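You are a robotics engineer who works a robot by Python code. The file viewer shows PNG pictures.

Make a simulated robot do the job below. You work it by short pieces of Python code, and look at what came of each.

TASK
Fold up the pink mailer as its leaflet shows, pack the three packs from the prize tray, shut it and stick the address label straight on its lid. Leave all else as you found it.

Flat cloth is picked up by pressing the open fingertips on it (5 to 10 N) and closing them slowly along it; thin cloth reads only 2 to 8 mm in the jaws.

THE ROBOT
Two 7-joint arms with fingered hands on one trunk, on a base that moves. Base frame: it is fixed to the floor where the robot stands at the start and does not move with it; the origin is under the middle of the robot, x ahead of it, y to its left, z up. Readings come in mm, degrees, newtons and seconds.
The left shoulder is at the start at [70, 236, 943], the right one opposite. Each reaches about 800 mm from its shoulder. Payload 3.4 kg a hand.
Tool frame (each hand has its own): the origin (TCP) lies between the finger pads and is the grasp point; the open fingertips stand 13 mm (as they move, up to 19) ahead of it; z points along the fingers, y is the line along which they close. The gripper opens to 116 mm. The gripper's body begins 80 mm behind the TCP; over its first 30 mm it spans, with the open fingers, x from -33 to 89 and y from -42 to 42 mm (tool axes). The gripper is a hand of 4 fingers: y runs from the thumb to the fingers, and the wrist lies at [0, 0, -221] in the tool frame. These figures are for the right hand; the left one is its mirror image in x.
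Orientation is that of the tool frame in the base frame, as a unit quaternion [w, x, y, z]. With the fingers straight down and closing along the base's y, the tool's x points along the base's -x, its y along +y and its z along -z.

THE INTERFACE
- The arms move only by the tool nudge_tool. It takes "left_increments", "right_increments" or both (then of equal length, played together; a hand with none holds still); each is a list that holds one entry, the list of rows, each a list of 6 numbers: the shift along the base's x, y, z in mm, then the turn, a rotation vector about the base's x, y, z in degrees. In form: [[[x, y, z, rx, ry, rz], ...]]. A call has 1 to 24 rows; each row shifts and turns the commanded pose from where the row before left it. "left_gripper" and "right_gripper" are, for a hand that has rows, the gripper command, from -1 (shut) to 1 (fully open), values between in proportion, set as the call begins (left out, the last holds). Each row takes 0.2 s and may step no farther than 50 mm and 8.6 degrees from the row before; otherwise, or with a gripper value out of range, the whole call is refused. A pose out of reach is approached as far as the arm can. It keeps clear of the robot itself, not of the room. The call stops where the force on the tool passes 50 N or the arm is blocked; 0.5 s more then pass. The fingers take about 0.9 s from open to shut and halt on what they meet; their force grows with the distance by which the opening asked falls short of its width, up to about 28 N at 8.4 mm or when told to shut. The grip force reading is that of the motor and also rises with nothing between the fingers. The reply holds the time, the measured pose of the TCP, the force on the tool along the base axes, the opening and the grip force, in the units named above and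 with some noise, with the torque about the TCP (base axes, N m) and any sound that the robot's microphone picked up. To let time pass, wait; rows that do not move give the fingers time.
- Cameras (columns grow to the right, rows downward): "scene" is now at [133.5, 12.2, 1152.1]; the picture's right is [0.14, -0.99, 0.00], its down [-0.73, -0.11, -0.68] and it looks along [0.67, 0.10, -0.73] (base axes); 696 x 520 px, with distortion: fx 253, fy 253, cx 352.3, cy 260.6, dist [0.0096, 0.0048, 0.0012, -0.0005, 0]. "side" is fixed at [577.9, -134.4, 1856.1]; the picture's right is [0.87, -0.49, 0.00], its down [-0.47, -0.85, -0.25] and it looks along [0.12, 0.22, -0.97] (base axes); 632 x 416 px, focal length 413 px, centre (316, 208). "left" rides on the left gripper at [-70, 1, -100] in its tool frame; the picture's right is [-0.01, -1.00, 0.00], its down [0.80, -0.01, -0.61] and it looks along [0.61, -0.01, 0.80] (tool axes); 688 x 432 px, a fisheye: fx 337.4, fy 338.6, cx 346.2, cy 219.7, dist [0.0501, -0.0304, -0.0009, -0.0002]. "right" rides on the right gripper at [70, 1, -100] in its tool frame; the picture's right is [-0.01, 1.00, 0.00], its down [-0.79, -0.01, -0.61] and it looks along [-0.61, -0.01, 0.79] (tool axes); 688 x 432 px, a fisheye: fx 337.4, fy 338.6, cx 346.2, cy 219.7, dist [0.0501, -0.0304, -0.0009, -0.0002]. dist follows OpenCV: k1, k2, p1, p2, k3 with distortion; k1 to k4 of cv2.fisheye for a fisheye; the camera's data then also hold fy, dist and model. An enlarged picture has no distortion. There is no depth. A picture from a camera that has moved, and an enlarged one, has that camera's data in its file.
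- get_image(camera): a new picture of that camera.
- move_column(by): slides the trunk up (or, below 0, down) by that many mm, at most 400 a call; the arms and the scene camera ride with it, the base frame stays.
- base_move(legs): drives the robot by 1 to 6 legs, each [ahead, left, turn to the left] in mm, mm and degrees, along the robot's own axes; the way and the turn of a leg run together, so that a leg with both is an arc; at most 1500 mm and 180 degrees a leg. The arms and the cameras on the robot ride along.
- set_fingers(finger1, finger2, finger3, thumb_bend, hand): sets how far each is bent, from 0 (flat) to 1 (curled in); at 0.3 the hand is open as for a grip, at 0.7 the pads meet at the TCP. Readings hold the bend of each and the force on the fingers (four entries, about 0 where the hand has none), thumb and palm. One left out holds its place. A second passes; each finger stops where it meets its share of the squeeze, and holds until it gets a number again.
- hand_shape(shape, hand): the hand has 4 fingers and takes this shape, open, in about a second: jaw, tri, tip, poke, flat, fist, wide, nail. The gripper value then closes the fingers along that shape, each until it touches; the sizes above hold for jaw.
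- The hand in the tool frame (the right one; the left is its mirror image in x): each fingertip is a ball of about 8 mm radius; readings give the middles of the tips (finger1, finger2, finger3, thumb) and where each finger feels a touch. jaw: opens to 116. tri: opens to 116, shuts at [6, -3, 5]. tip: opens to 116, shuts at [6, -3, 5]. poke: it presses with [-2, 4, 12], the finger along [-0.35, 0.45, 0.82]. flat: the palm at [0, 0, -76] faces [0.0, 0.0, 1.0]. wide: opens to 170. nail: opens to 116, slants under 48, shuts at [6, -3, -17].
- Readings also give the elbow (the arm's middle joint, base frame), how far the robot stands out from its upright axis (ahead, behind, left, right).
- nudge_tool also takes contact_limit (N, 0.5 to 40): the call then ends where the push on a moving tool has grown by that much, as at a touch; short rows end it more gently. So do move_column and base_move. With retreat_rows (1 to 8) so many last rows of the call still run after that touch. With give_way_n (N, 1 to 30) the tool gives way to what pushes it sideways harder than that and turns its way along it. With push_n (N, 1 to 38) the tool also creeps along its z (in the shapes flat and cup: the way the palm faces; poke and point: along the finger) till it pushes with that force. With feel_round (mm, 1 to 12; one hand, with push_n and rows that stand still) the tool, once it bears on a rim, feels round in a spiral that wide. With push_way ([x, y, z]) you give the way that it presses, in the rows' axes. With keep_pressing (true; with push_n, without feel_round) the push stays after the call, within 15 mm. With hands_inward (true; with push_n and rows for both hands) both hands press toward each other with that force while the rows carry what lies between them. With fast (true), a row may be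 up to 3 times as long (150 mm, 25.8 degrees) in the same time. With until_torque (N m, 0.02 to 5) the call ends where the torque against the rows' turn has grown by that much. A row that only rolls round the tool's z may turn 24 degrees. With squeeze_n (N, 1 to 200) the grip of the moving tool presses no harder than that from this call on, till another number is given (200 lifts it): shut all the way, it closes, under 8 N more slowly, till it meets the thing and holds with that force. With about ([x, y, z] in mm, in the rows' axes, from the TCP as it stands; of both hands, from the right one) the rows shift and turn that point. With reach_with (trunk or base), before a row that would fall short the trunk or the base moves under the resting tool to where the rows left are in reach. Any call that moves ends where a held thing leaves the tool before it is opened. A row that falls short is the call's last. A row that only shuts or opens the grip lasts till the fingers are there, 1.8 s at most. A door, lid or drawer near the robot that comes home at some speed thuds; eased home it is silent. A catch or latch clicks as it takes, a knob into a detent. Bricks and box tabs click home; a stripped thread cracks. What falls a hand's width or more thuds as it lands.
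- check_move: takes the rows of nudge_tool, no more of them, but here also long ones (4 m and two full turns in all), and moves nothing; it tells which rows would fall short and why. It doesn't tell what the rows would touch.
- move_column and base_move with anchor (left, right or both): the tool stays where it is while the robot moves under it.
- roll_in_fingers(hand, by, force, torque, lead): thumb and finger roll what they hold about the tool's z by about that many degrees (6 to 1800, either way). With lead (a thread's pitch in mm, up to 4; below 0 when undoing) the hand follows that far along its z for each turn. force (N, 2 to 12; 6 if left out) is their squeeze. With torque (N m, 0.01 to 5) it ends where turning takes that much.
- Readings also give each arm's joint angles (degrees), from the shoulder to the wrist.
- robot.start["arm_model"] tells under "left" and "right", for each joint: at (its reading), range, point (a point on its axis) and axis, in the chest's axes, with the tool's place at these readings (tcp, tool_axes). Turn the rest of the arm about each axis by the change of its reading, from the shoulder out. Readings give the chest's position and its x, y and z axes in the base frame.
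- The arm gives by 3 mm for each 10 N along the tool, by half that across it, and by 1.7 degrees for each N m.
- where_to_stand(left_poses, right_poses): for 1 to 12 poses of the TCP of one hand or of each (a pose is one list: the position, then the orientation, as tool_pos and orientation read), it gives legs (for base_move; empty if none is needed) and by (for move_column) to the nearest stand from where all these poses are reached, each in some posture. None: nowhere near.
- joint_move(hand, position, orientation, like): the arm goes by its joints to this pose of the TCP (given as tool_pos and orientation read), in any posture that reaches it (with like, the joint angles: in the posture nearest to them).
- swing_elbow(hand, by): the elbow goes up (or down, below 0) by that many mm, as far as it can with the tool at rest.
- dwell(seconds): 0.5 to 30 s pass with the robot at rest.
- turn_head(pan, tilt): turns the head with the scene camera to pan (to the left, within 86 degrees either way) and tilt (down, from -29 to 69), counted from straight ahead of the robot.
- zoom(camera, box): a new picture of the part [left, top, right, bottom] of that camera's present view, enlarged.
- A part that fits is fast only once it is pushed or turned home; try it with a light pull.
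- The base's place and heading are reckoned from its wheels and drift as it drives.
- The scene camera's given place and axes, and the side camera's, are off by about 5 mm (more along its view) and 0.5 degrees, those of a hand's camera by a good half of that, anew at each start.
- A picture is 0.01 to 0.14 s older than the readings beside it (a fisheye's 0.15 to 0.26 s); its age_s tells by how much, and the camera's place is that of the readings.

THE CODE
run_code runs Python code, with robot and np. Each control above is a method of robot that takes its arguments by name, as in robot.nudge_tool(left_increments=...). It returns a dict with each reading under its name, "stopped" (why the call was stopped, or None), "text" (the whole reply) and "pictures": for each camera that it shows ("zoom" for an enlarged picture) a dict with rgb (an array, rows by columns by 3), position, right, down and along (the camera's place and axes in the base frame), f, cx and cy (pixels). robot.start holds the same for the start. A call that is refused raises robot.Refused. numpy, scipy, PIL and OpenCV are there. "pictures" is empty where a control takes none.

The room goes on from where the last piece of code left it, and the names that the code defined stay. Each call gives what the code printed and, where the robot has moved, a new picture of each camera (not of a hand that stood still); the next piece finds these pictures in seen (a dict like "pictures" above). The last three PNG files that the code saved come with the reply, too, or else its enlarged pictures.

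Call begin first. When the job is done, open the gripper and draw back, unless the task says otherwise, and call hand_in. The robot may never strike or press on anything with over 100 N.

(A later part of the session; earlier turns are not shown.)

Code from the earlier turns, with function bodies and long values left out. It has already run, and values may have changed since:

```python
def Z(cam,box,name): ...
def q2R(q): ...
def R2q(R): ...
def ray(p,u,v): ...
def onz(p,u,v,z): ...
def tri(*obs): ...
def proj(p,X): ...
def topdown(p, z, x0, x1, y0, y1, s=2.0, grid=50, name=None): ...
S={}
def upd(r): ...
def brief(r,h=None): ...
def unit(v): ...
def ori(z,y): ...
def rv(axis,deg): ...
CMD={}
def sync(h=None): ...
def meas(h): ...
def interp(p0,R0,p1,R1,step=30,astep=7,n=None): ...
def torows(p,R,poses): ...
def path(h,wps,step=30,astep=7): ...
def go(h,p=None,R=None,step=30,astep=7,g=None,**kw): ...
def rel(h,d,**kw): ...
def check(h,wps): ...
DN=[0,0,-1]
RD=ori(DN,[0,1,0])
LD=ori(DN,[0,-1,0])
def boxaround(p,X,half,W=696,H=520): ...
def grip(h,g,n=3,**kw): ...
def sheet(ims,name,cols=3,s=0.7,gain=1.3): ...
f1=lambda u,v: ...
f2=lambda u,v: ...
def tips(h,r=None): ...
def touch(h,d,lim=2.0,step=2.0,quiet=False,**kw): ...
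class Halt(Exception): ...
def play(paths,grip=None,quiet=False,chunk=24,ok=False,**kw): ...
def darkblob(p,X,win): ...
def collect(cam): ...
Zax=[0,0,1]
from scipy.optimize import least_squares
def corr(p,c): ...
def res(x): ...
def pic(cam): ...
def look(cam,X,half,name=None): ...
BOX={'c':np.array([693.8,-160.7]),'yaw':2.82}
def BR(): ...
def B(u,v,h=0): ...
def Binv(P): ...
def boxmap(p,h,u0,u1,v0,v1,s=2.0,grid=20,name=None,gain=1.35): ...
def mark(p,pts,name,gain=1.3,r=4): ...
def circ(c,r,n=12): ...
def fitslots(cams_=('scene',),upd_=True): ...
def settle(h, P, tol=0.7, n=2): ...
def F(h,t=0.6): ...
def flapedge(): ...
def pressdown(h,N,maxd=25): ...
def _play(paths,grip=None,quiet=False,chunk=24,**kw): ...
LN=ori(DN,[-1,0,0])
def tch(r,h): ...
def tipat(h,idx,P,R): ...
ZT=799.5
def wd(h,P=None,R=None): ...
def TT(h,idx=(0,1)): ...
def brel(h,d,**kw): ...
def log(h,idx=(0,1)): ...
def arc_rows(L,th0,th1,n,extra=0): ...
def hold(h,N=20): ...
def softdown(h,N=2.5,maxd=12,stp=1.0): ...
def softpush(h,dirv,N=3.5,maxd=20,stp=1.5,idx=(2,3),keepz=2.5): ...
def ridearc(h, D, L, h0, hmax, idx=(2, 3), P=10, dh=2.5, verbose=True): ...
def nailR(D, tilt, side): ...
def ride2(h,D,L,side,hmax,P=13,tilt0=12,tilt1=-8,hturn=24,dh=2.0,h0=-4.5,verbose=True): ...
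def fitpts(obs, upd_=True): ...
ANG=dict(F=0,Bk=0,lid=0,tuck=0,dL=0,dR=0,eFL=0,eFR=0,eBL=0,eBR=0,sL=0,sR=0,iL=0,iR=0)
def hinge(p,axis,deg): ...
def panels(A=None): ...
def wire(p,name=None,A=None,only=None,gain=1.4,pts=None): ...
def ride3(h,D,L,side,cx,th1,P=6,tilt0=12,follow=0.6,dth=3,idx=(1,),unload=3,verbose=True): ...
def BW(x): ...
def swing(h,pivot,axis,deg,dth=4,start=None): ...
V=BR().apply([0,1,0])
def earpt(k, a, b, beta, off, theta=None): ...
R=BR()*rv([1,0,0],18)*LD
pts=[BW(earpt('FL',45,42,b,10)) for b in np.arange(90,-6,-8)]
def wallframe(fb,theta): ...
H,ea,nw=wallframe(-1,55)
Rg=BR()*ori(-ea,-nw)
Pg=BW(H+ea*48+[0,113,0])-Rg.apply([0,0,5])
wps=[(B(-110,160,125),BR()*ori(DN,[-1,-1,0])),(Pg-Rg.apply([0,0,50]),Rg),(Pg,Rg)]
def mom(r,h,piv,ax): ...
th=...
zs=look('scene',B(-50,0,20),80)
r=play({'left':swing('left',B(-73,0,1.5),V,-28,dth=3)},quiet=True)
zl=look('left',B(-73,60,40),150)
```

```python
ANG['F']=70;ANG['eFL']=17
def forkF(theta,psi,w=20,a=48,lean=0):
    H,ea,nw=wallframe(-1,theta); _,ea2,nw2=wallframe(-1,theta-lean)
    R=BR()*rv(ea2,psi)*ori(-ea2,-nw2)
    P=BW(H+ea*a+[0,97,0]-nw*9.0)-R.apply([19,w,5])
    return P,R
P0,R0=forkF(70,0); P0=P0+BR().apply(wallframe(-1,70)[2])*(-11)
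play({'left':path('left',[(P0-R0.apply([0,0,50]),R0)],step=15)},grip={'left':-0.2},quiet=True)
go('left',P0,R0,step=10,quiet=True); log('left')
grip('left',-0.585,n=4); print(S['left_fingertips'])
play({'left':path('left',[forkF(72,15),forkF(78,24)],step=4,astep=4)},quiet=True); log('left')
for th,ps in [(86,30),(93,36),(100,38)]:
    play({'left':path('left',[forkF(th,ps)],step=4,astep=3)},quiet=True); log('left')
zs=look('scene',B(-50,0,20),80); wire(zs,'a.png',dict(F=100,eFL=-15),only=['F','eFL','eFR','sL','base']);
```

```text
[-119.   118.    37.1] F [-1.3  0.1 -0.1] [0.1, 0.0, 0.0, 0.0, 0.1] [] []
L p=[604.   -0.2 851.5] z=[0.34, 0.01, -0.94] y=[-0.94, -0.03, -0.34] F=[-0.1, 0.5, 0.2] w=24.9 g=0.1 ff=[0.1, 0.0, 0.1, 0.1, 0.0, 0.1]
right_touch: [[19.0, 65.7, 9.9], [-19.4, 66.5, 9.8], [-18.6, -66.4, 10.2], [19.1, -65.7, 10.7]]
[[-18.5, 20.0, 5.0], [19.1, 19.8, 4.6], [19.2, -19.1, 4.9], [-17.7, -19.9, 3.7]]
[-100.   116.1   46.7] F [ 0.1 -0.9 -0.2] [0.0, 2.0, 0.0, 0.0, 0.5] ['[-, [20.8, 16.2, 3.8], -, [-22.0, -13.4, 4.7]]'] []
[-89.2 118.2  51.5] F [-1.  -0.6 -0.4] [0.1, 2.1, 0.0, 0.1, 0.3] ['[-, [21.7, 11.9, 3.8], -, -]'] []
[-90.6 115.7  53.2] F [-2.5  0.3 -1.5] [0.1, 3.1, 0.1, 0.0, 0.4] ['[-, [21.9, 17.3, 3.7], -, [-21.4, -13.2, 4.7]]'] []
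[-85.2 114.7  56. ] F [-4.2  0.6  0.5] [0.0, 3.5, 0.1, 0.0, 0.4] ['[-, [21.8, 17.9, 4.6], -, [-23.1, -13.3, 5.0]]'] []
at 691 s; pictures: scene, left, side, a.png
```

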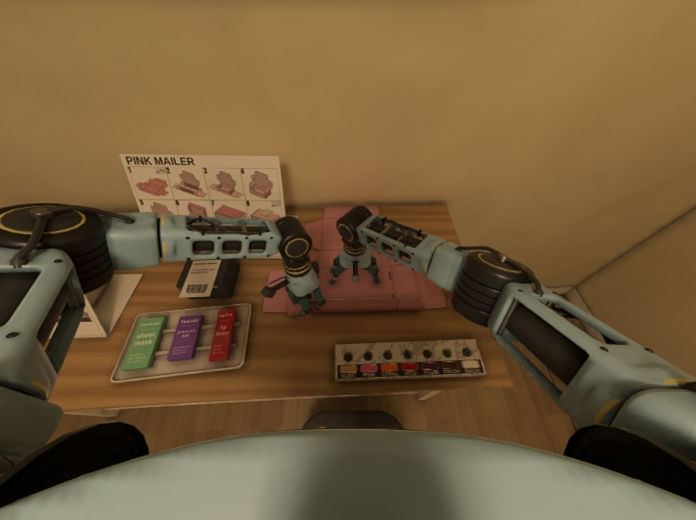

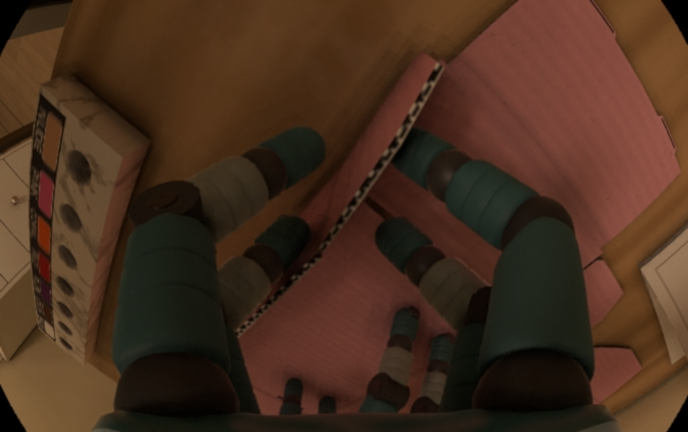

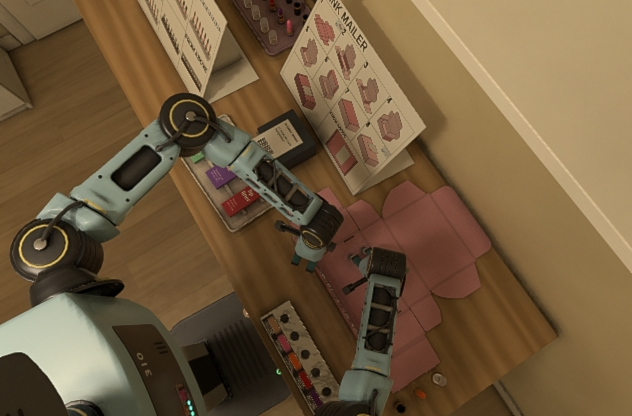

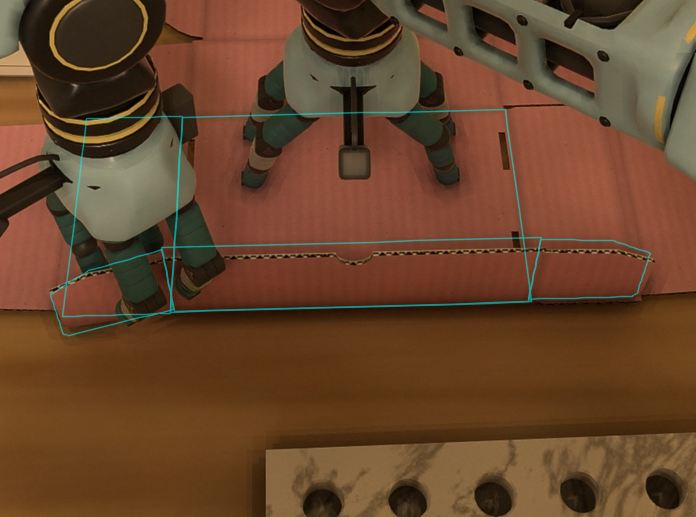

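```python
def fitang(obs,keys,pose=False,upd_=True,A0=None):
    # obs: (pic,u,v,panel,vertex index or (i,j,t))
    A0=dict(ANG,**(A0 or {}))
    def rs(x):
        A=dict(A0,**{k:x[i] for i,k in enumerate(keys)}); PN=panels(A)
        c,yw=(x[-3:-1],x[-1]) if pose else (BOX['c'],BOX['yaw']); out=[]
        for p,u,v,k,i in obs:
            b=PN[k][i] if isinstance(i,int) else PN[k][i[0]]*(1-i[2])+PN[k][i[1]]*i[2]
            X=np.r_[c,ZT]+rv(Zax,yw).apply(b); o,d=ray(p,u,v); e=X-o; out+=list(e-d*(e@d))
        return out
    x0=[A0[k] for k in keys]+(list(BOX['c'])+[BOX['yaw']] if pose else [])
    s=least_squares(rs,np.array(x0,float)); print('fit',dict(zip(keys+['x','y','yaw'],s.x.round(1).tolist())),'err',np.abs(s.fun).max().round(1))
    if upd_:
        for i,k in enumerate(keys): ANG[k]=float(s.x[i])
        if pose: BOX['c']=s.x[-3:-1].copy();BOX['yaw']=s.x[-1]
    return s.x
fitang([(zs,540,249,'F',2)],['F'],upd_=False)
for th,ps in [(108,38),(116,38),(123,38)]:
    play({'left':path('left',[forkF(th,ps,lean=(th-100)*0.4)],step=4,astep=3)},quiet=True); log('left')
zs=look('scene',B(-50,0,20),80); wire(zs,'a.png',dict(F=117,eFL=-15),only=['F','eFL','eFR','sL','base']);
```

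```text
fit {'F': 93.1} err 1.7
[-78.3 115.9  56.1] F [-3.6 -0.   0.4] [0.0, 3.4, 0.1, 0.1, 0.3] ['[-, [22.1, 18.7, 4.0], -, -]'] []
[-71.8 114.7  53.9] F [-3.   1.2  2.6] [0.0, 4.1, 0.0, 0.0, 0.3] ['[-, [23.0, 17.7, 4.7], -, -]'] []
[-66.2 115.2  54.5] F [-3.8  0.3  1.9] [0.0, 4.3, 0.0, 0.0, 0.1] ['[-, [21.6, 19.4, 5.1], -, -]'] []
at 694 s; pictures: scene, left, side, a.png
```

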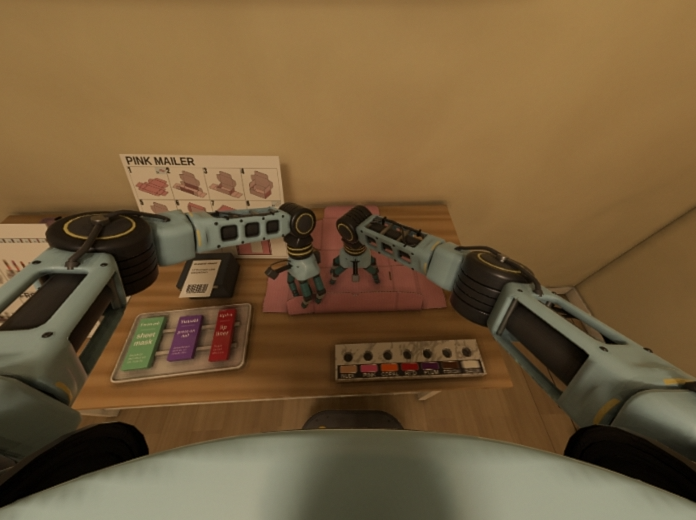

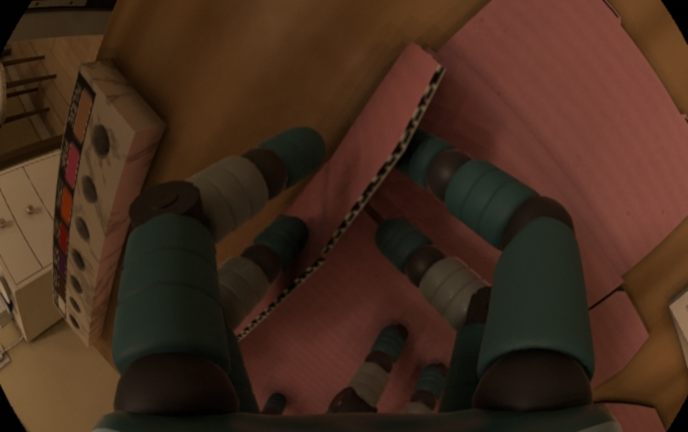

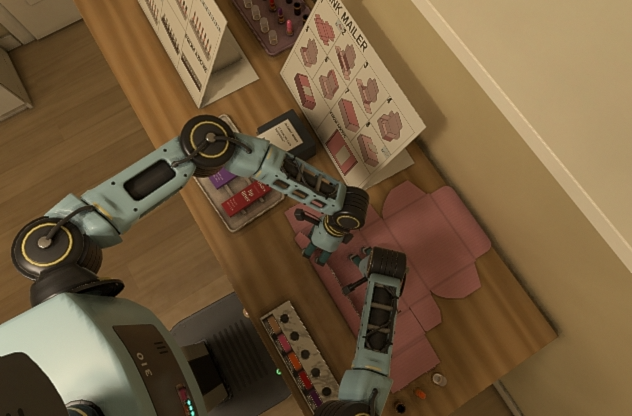

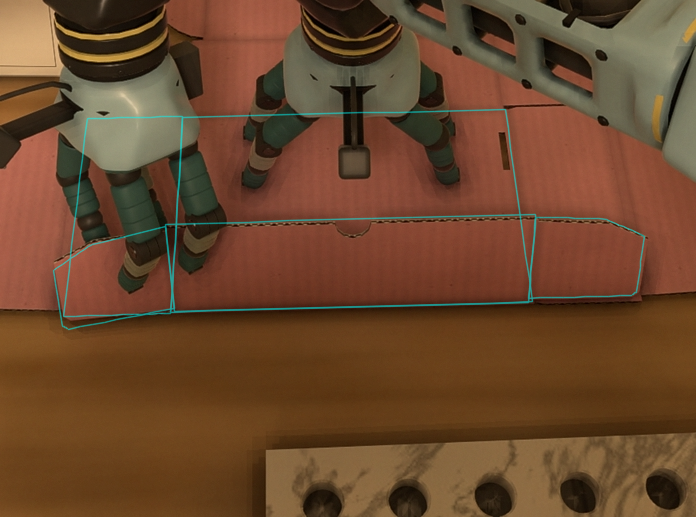

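```python
play({'left':path('left',[forkF(108,38,lean=3),forkF(92,34),forkF(86,20),forkF(82,5)],step=4,astep=4)},quiet=True); log('left')
grip('left',-0.2,n=3,quiet=True)
rel('left',[0,0,55],step=12,quiet=True)
go('left',B(-73,105,110),BR()*LN,quiet=True)
zl=look('left',B(-73,60,40),150); wire(zl,'b.png',dict(F=90,eFL=10),only=['F','eFL','sL','base'])
zs=look('scene',B(-50,0,20),80); wire(zs,'a.png',dict(F=90,eFL=10),only=['F','eFL','eFR','sL','base']);
```

```text
[-91.3 117.   48.9] F [-0.6  0.3  0.1] [0.0, 0.0, 0.0, 0.0, 0.0] [] []
at 701 s; pictures: scene, left, side, b.png, a.png
```

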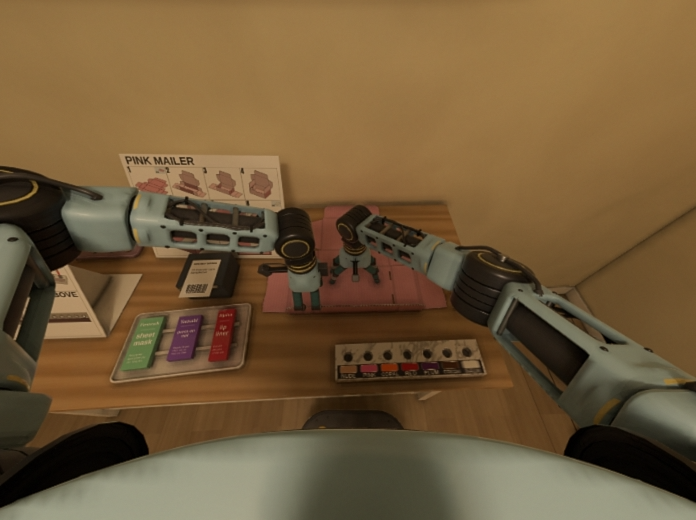

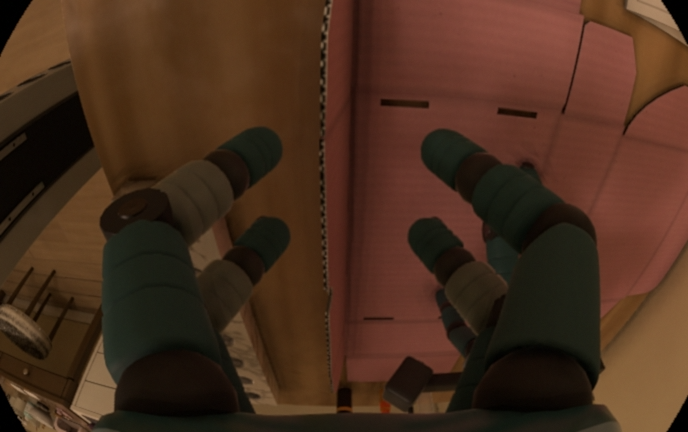

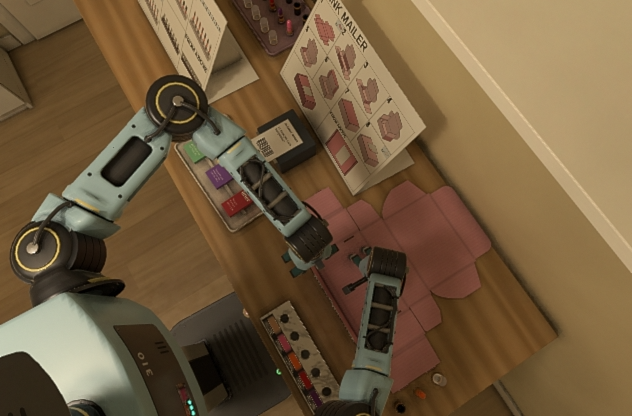

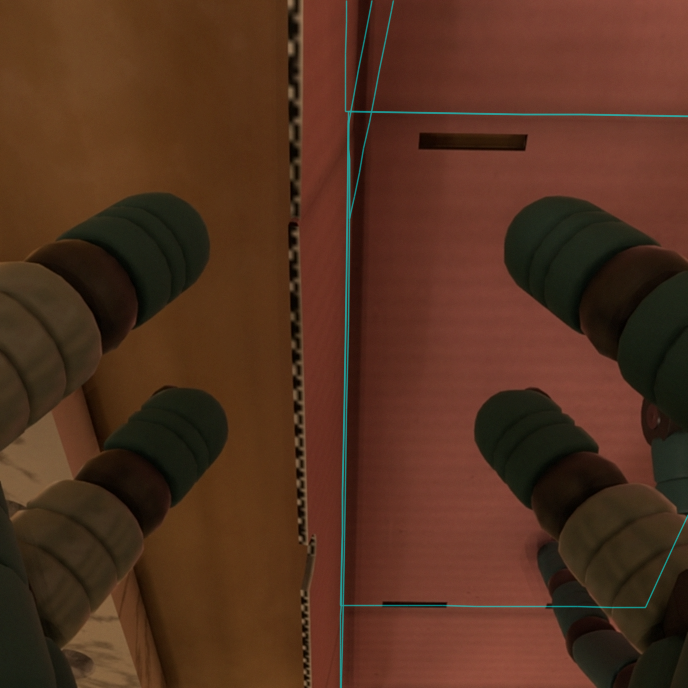

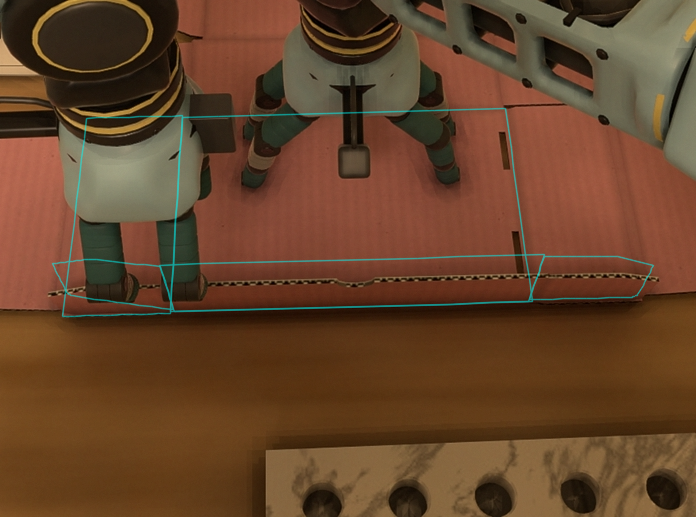

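```python
fitang([(zl,293,222,'F',1),(zs,547,277,'F',2)],['F']); ANG['eFL']=0
P0,R0=forkF(82,0); P0=P0+BR().apply(wallframe(-1,82)[2])*(-11)
go('left',P0,R0,step=10,quiet=True)
grip('left',-0.585,n=4,quiet=True)
play({'left':path('left',[forkF(84,15),forkF(92,28),forkF(100,32)]+[forkF(th,32,lean=(th-100)*0.5) for th in (110,120,128,134)],step=4,astep=4)},quiet=True); log('left')
zs=look('scene',B(-50,0,20),80); wire(zs,'c.png',dict(F=128,eFL=0),only=['F','eFL','eFR','sL','base']);
play({'left':path('left',[forkF(120,32,lean=10),forkF(100,30),forkF(92,20),forkF(88,5)],step=4,astep=4)},quiet=True); log('left')
grip('left',-0.2,n=3,quiet=True)
rel('left',[0,0,55],step=12,quiet=True)
go('left',B(-73,105,110),BR()*LN,quiet=True)
zl=look('left',B(-73,60,40),150); wire(zl,'b.png',dict(F=90),only=['F','eFL','sL','base'])
zs=look('scene',B(-50,0,20),80); wire(zs,'a.png',dict(F=90),only=['F','eFL','eFR','sL','base']);
```

```text
fit {'F': 79.1} err 1.1
[-58.  116.8  50.7] F [-4.2 -1.1  1.3] [0.0, 4.8, 0.1, 0.1, 0.1] ['[-, [21.9, 16.0, 5.0], -, -]'] []
[-85.8 119.9  52.5] F [ 0.1 -0.   0.3] [0.0, 0.0, 0.1, 0.0, 0.0] [] []
at 717 s; pictures: scene, side, c.png, b.png, a.png
```

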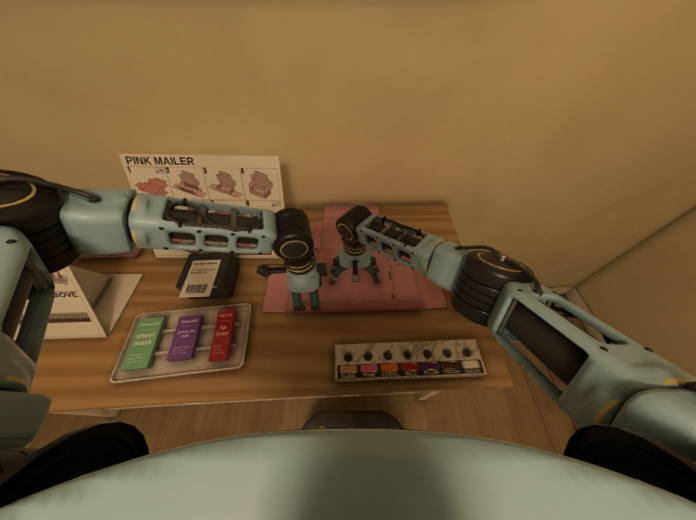

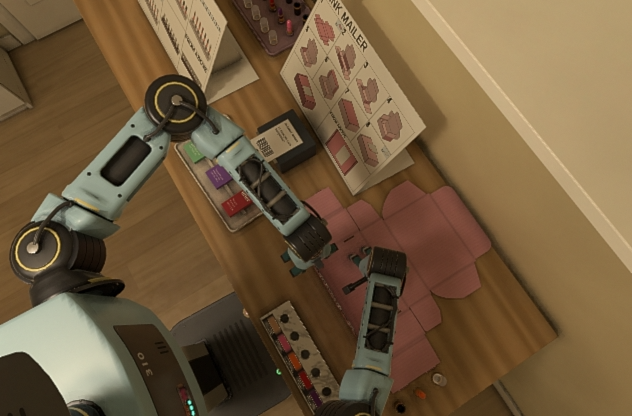

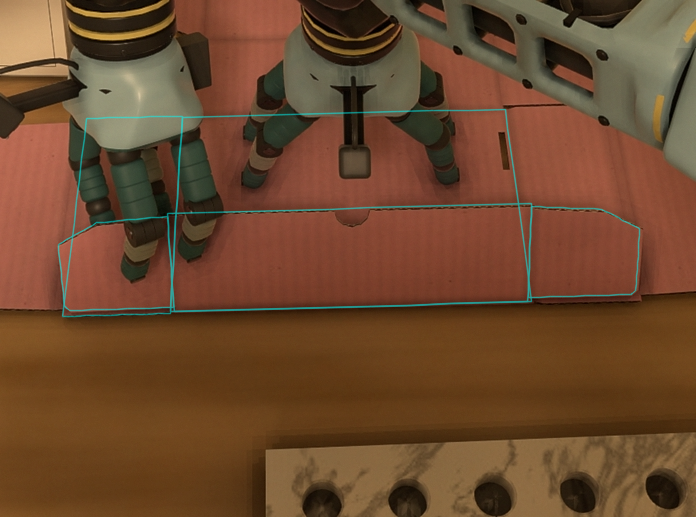

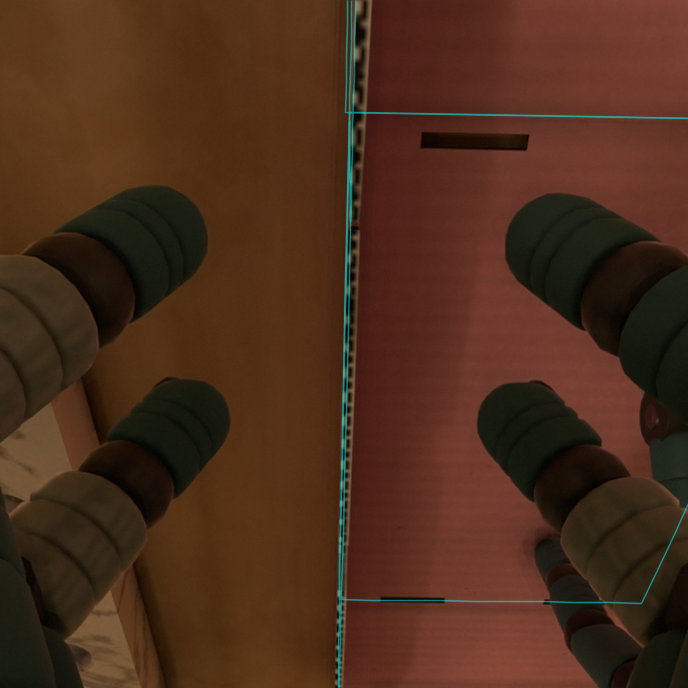

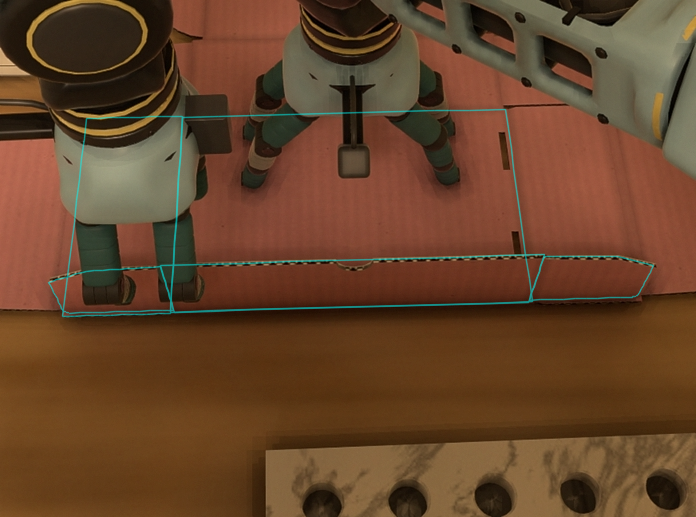

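```python
ANG['F']=90
rel('right',[0,0,20],step=5,quiet=True); rel('right',[0,0,110],quiet=True)
go('right',[680,-400,1000],RD,quiet=True)
rel('left',[0,0,110],quiet=True)
upd(robot.move_column(by=-100)); sync(); print(S['chest position'])
fitslots(('scene','scene','left'))
# planned pose of the right hand under the right dust flap once the box is 68 mm nearer
Rs=BR()*rv(Zax,-25)*rv([1,0,0],78)*RD; print(Rs.as_matrix().round(2).tolist())
upd(robot.hand_shape(shape='jaw',hand='right'))
Pin=tipat('right',[2,3],B(212-68,-138,11),Rs)
wps=[([720,-400,950],BR()*rv(Zax,-15)*rv([1,0,0],45)*RD),(Pin-Rs.apply([0,0,50])+[0,0,30],Rs),(Pin,Rs),(tipat('right',[2,3],B(175-68,-138,100),Rs),Rs),(tipat('right',[2,3],B(70-68,-138,140),Rs),Rs)]
print([round(wd('right',*w)) for w in wps]); check('right',wps);
```

```text
[221.1, -110.7, 1166.8]
slots 4 c [ 698.6 -116. ] yaw 1.47 err 2.7
[[-0.92, 0.08, 0.39], [0.4, 0.19, 0.9], [0.0, 0.98, -0.21]]
[450, 519, 543, 475, 367]
right every row is in reach
right fingertips at the last pose, as now bent (base frame): [[698.0, -222.0, 1068.0], [733.0, -238.0, 1068.0], [722.0, -263.0, 939.0], [687.0, -248.0, 939.0]]
at 729 s; pictures: scene, right, left, side
```

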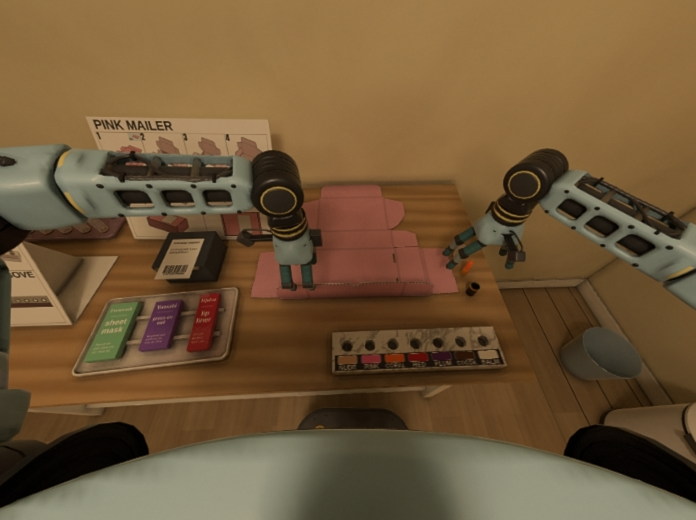

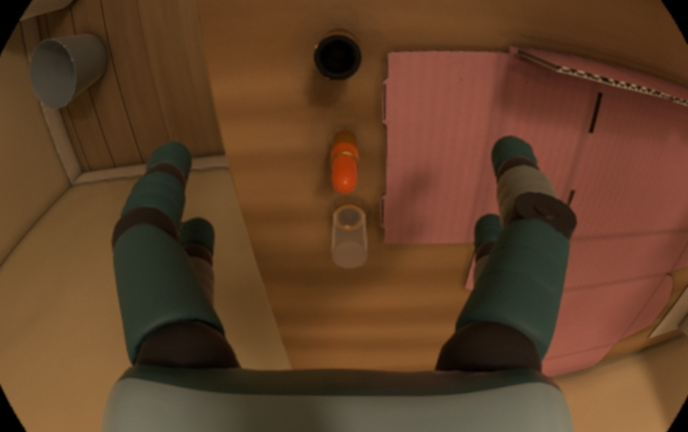

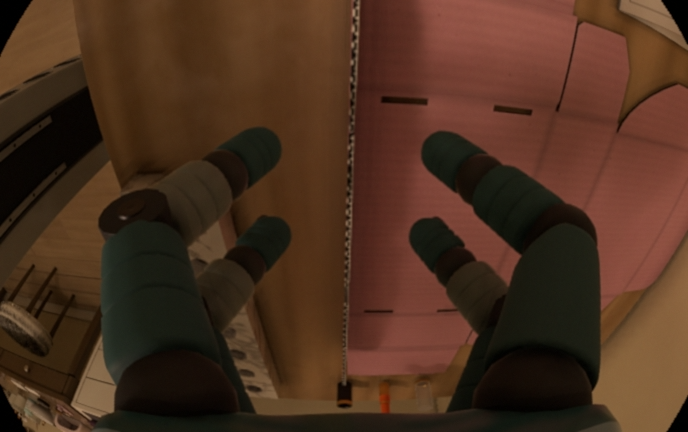

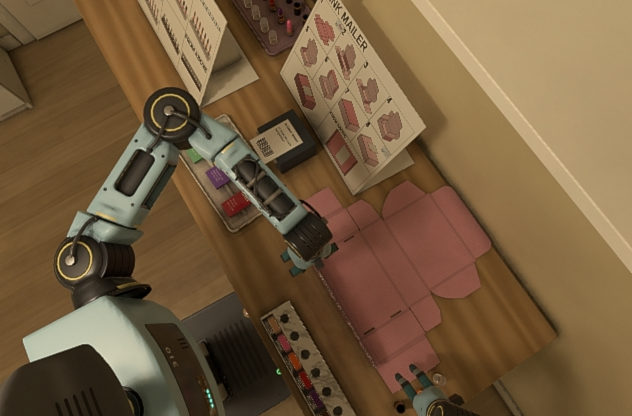

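```python
U=BR().apply([1,0,0]);V=BR().apply([0,1,0])
Rg=BR()*LN
play({'left':path('left',[(B(-73,0,110),Rg),B(-73,0,48)],step=15)},grip={'left':-0.3},quiet=True)
grip('left',-1,n=7,squeeze_n=22)
G0=(CMD['left'][0]-U*62,CMD['left'][1])
play({'left':swing('left',B(350,0,0),V,1.5,dth=0.5)},quiet=True)
go('left',CMD['left'][0]-U*62,step=6,quiet=True); BOX['c']=BOX['c']-U[:2]*62
def tilted(G,piv,pitch,roll):
    Rk=rv(V,pitch)*rv(U,roll); return (piv+Rk.apply(G[0]-piv),Rk*G[1])
go('left',*tilted(G0,B(350,90,0),8,-5),step=6,astep=1.5)
Pin=tipat('right',[2,3],B(212,-138,11),Rs)
play({'right':path('right',[([720,-400,950],BR()*rv(Zax,-15)*rv([1,0,0],45)*RD),(Pin-Rs.apply([0,0,55])+[0,0,30],Rs)],step=20)},quiet=True)
zr=look('right',B(212,-150,20),150,'a.png')
```

```text
L p=[ 627.8 -117.2  848.4] z=[-0.01, 0.0, -1.0] y=[-1.0, -0.02, 0.01] F=[-0.2, 0.1, 0.3] w=0.1 g=22.0 ff=[21.3, 20.3, 19.7, 0.1, 21.9, 0.0]
left_touch: [[-19.1, 2.2, 3.4], [18.5, 1.9, 3.8], [19.6, -1.8, 3.3], [-18.8, -0.8, 3.9]]
L p=[ 577.4 -114.2  914.2] z=[-0.14, -0.09, -0.99] y=[-0.99, -0.02, 0.14] F=[0.3, -0.2, -0.3] w=0.1 g=21.8 ff=[21.8, 19.7, 20.0, 0.1, 21.7, 0.0]
left_touch: [[-19.4, 1.9, 4.0], [18.8, 1.9, 3.6], [18.7, -1.6, 4.0], [-19.1, -1.5, 3.8]]
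at 745 s; pictures: scene, right, left, side, a.png
```

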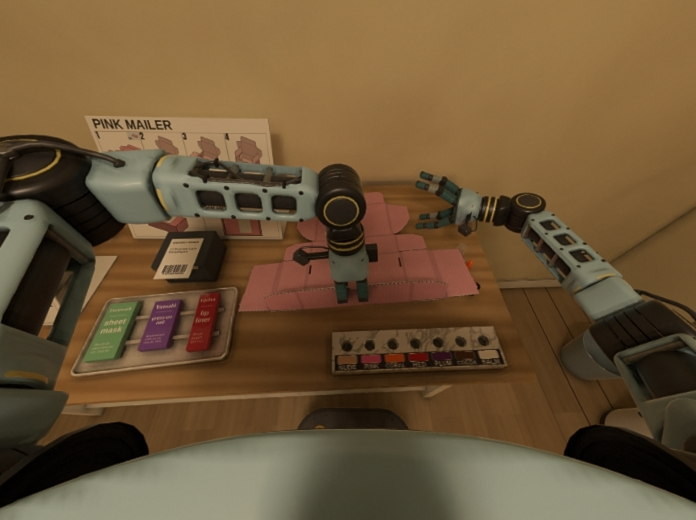

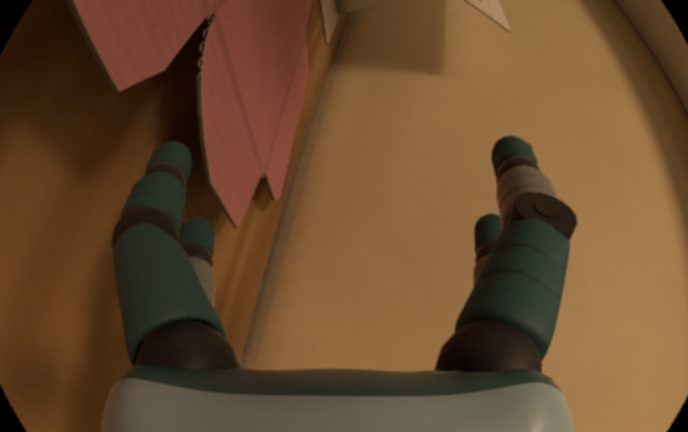

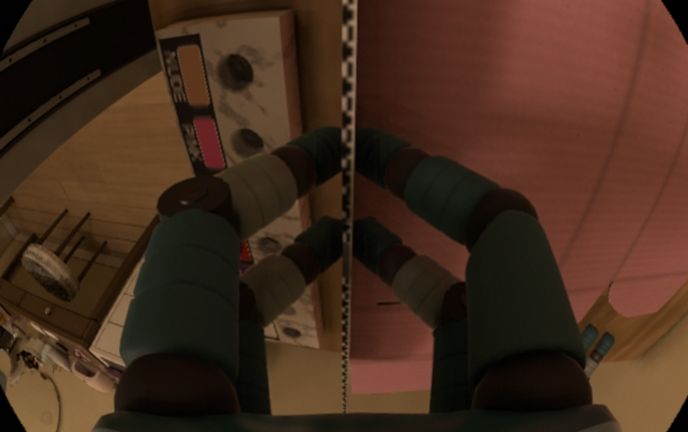

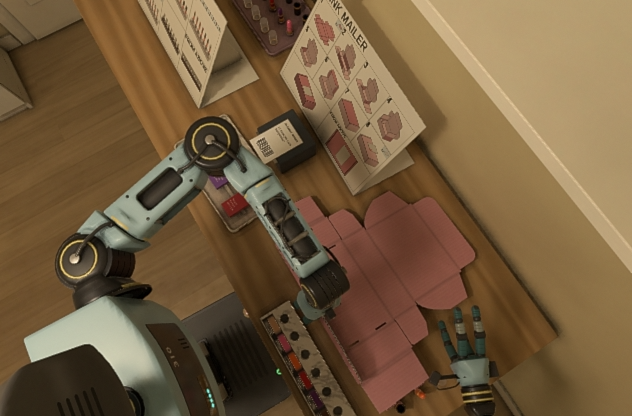

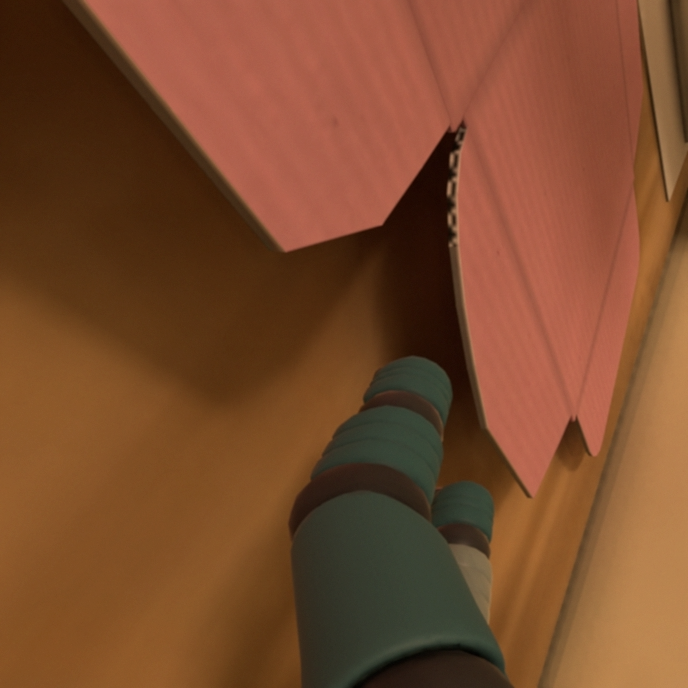

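```python
def onplane(p,u,v,P0,n):
    o,d=ray(p,u,v); return o+d*(np.dot(P0-o,n)/np.dot(d,n))
print(Binv(onplane(zr,484,428,B(0,-160,0),V)),Binv(onplane(zr,531,495,B(0,-160,0),V)))
go('right',Pin-Rs.apply([0,0,55])*[1,1,0]+[0,0,1],Rs,step=8,quiet=True); log('right',(2,3))
go('right',Pin+[0,0,1],Rs,step=6,quiet=True); log('right',(2,3))
zr=look('right',B(212,-150,20),150,'a.png')
```

```text
[ 219.  -160.    34.6] [ 272.1 -160.    29.6]
[ 190.6 -188.4   11.5] F [-0.2  0.3 -0.7] [0.1, 0.0, 0.0, 0.0, 0.0] [] []
[ 213.  -139.    11.7] F [-0.3  0.2  0.6] [0.0, 0.0, 0.0, 0.0, 0.0] [] []
at 749 s; pictures: scene, right, side, a.png
```

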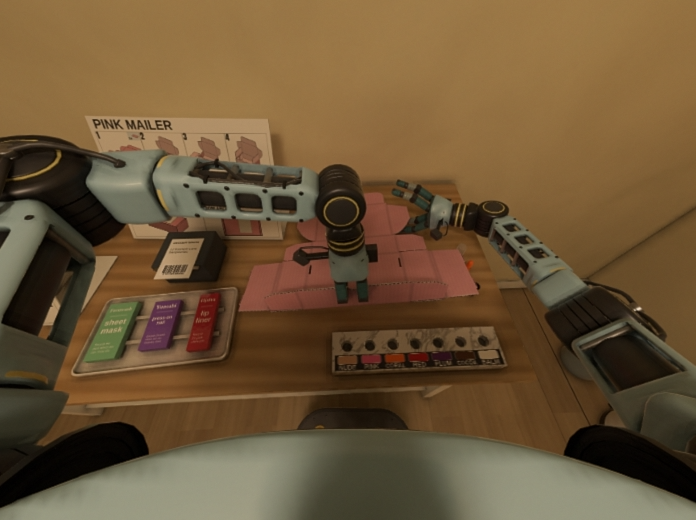

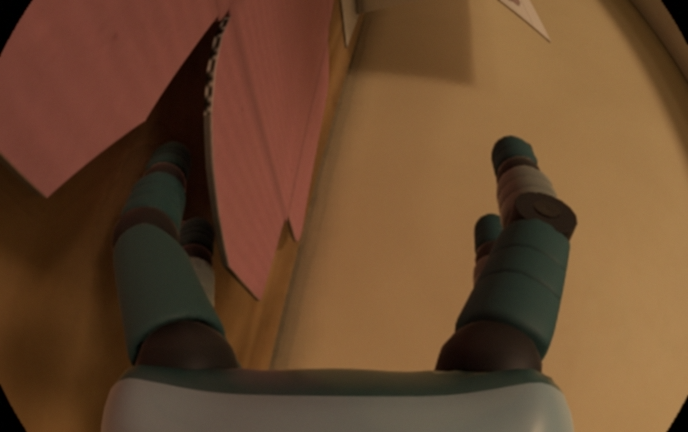

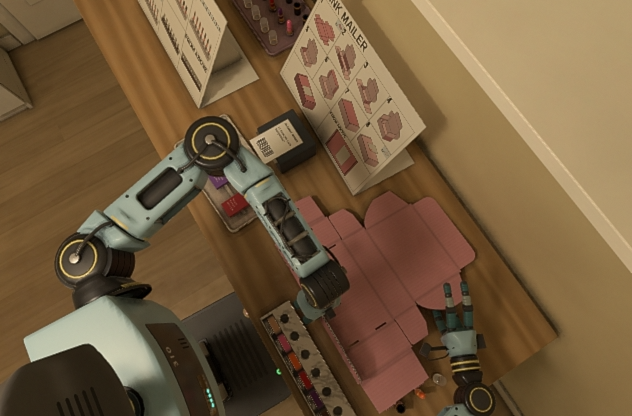

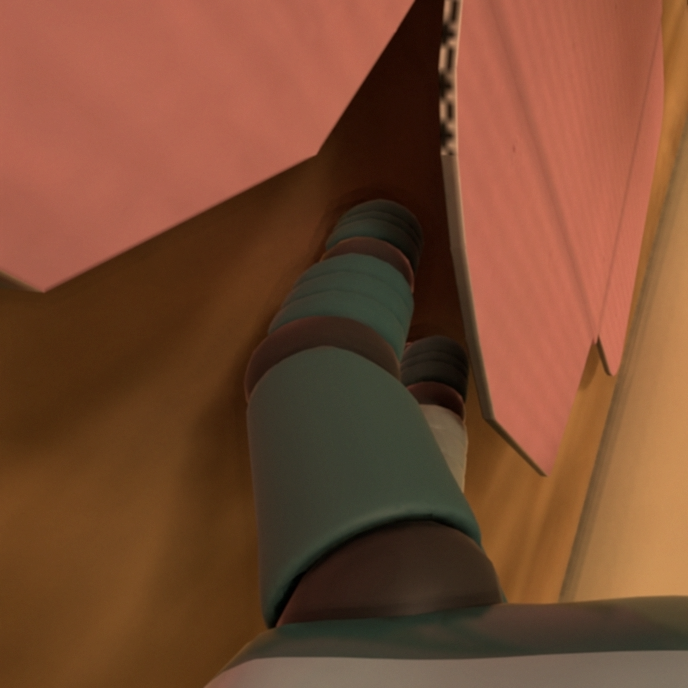

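```python
go('right',tipat('right',[2,3],B(217,-127,12),Rs),Rs,step=5,quiet=True); log('right',(2,3))
go('left',*tilted(G0,B(350,90,0),2,-2),step=6,astep=1.5,quiet=True); log('right',(2,3))
go('left',*tilted(G0,B(350,90,0),0.1,0),step=4,astep=1,quiet=False); log('right',(2,3))
grip('left',-0.3,n=4,squeeze_n=200,quiet=True)
rel('left',[0,0,65],step=15,quiet=True)
RH=BR()*rv([0,-1,0],12)*LD
play({'left':path('left',[(B(-45,20,125),BR()*ori(DN,[-1,-1,0])),(B(-35,10,110),RH)])},grip={'left':1},quiet=True)
zl=pic('left'); zs=look('scene',B(60,0,0),140); wire(zs,'a.png'); wire(zl,'b.png');
```

```text
[ 218.9 -129.9   10. ] F [0.1 0.6 0.3] [0.1, 0.1, 0.1, 0.0, 0.1] [] []
[ 219.  -129.3   10.3] F [ 0.2 -0.1 -0.4] [0.1, 0.1, 0.1, 0.0, 0.6] ['[-, -, -, [18.7, -47.6, -33.0]]'] []
L p=[ 566.2 -118.7  848.7] z=[-0.01, -0.0, -1.0] y=[-1.0, -0.02, 0.01] F=[1.0, 0.2, -0.4] w=0.1 g=22.1 ff=[22.3, 19.7, 22.5, 0.1, 20.2, 0.0]
left_touch: [[-18.8, 2.0, 3.7], [18.4, 1.5, 4.5], [19.2, -1.2, 3.4], [-19.8, -0.7, 3.1]]
right_touch: [-, -, -, [18.9, -49.0, -32.4]]
[ 217.5 -129.    10.7] F [-0.5  0.2 -1. ] [0.0, 0.1, 0.0, 0.1, 0.8] ['[-, -, -, [18.9, -49.0, -32.4]]'] []
at 761 s; pictures: scene, right, left, side, a.png, b.png
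```

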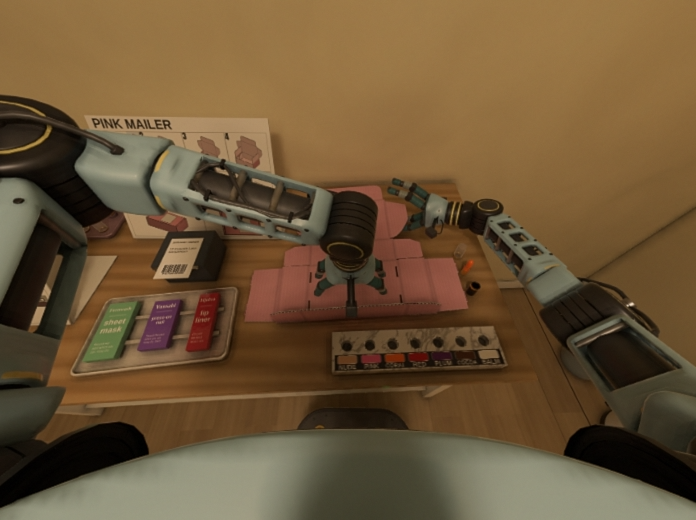

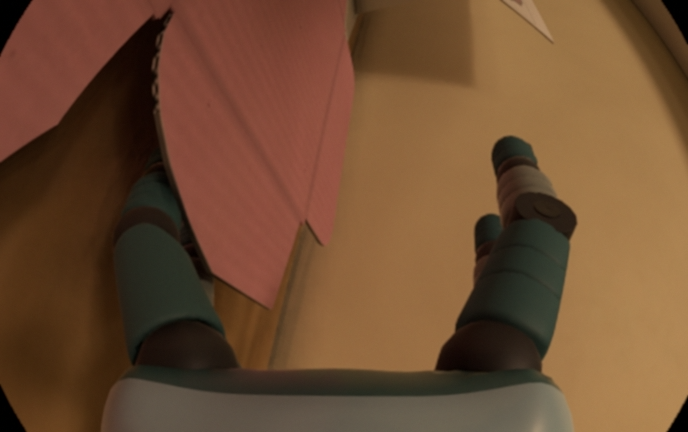

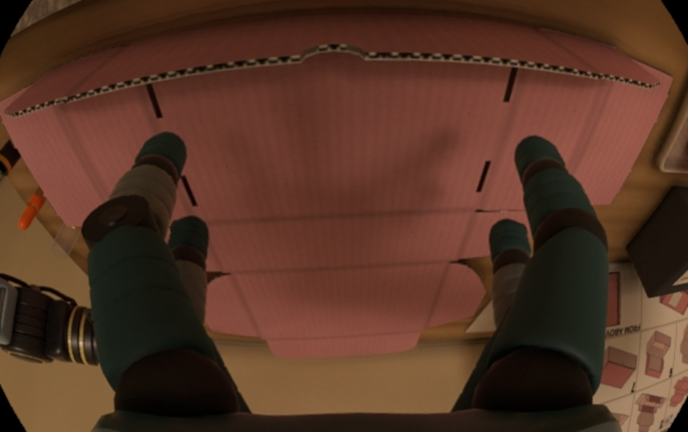

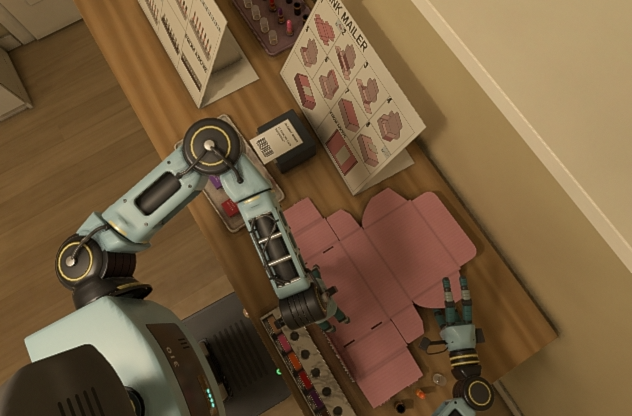

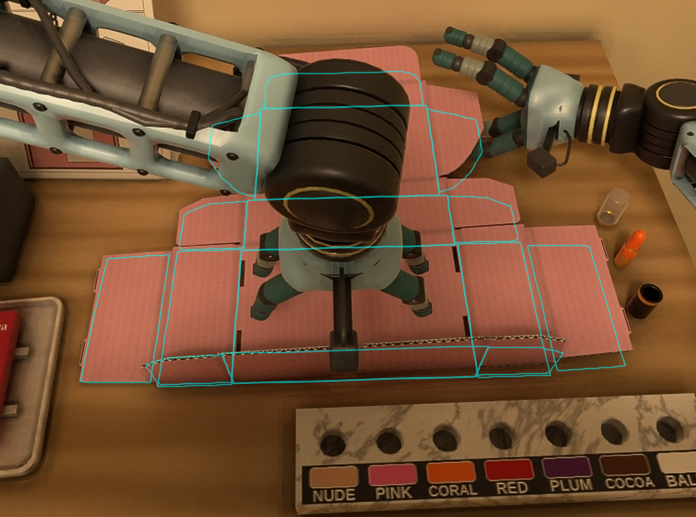

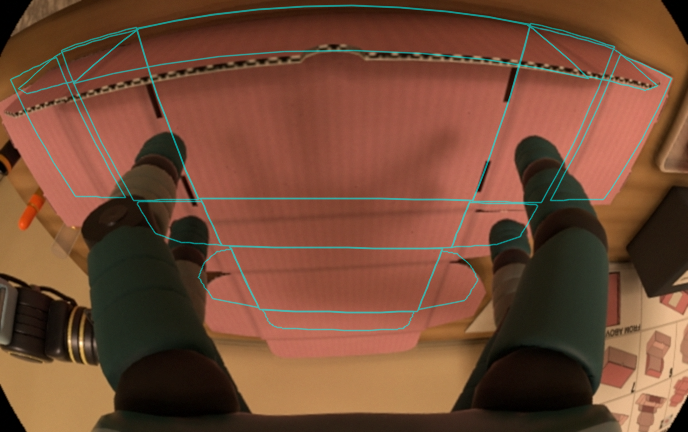

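```python
print(Binv(tips('left')))
go('left',tipat('left',[0,3],B(-30,0,30),RH),RH,step=12,quiet=True)
go('left',tipat('left',[0,3],B(-30,0,14),RH),RH,step=4,quiet=True)
hold('left',22); print(Binv(tips('left')))
fitslots(('left','left','scene'))
log('right',(2,3))
zs=look('scene',B(60,0,0),140); wire(zs,'a.png',dict(Bk=7,lid=3,dR=8)); wire(pic('right'),'b.png',dict(Bk=7,lid=3,dR=8));
```

```text
[[-50.9 -55.  102.2]
 [-13.2 -54.6 109.2]
 [-12.5  77.  109.6]
 [-49.5  78.1 100.5]]
left [ 626.7 -117.6  816.3] F [0.0, 2.4, 23.3] w 115.1 ff [11.2, 0.0, 0.1, 0.0, 11.8, 0.0]
[[-27.7 -66.7   7.9]
 [  9.4 -65.5  16. ]
 [  9.9  66.1  16.7]
 [-27.8  66.9   8.9]]
few slots 0
[ 215.8 -127.6   11.1] F [-0.9 -1.4 -3.3] [0.0, 0.1, 0.0, 0.1, 2.3] ['[-, -, -, [19.9, -50.9, -25.0]]'] []
at 767 s; pictures: scene, left, side, a.png, b.png
```

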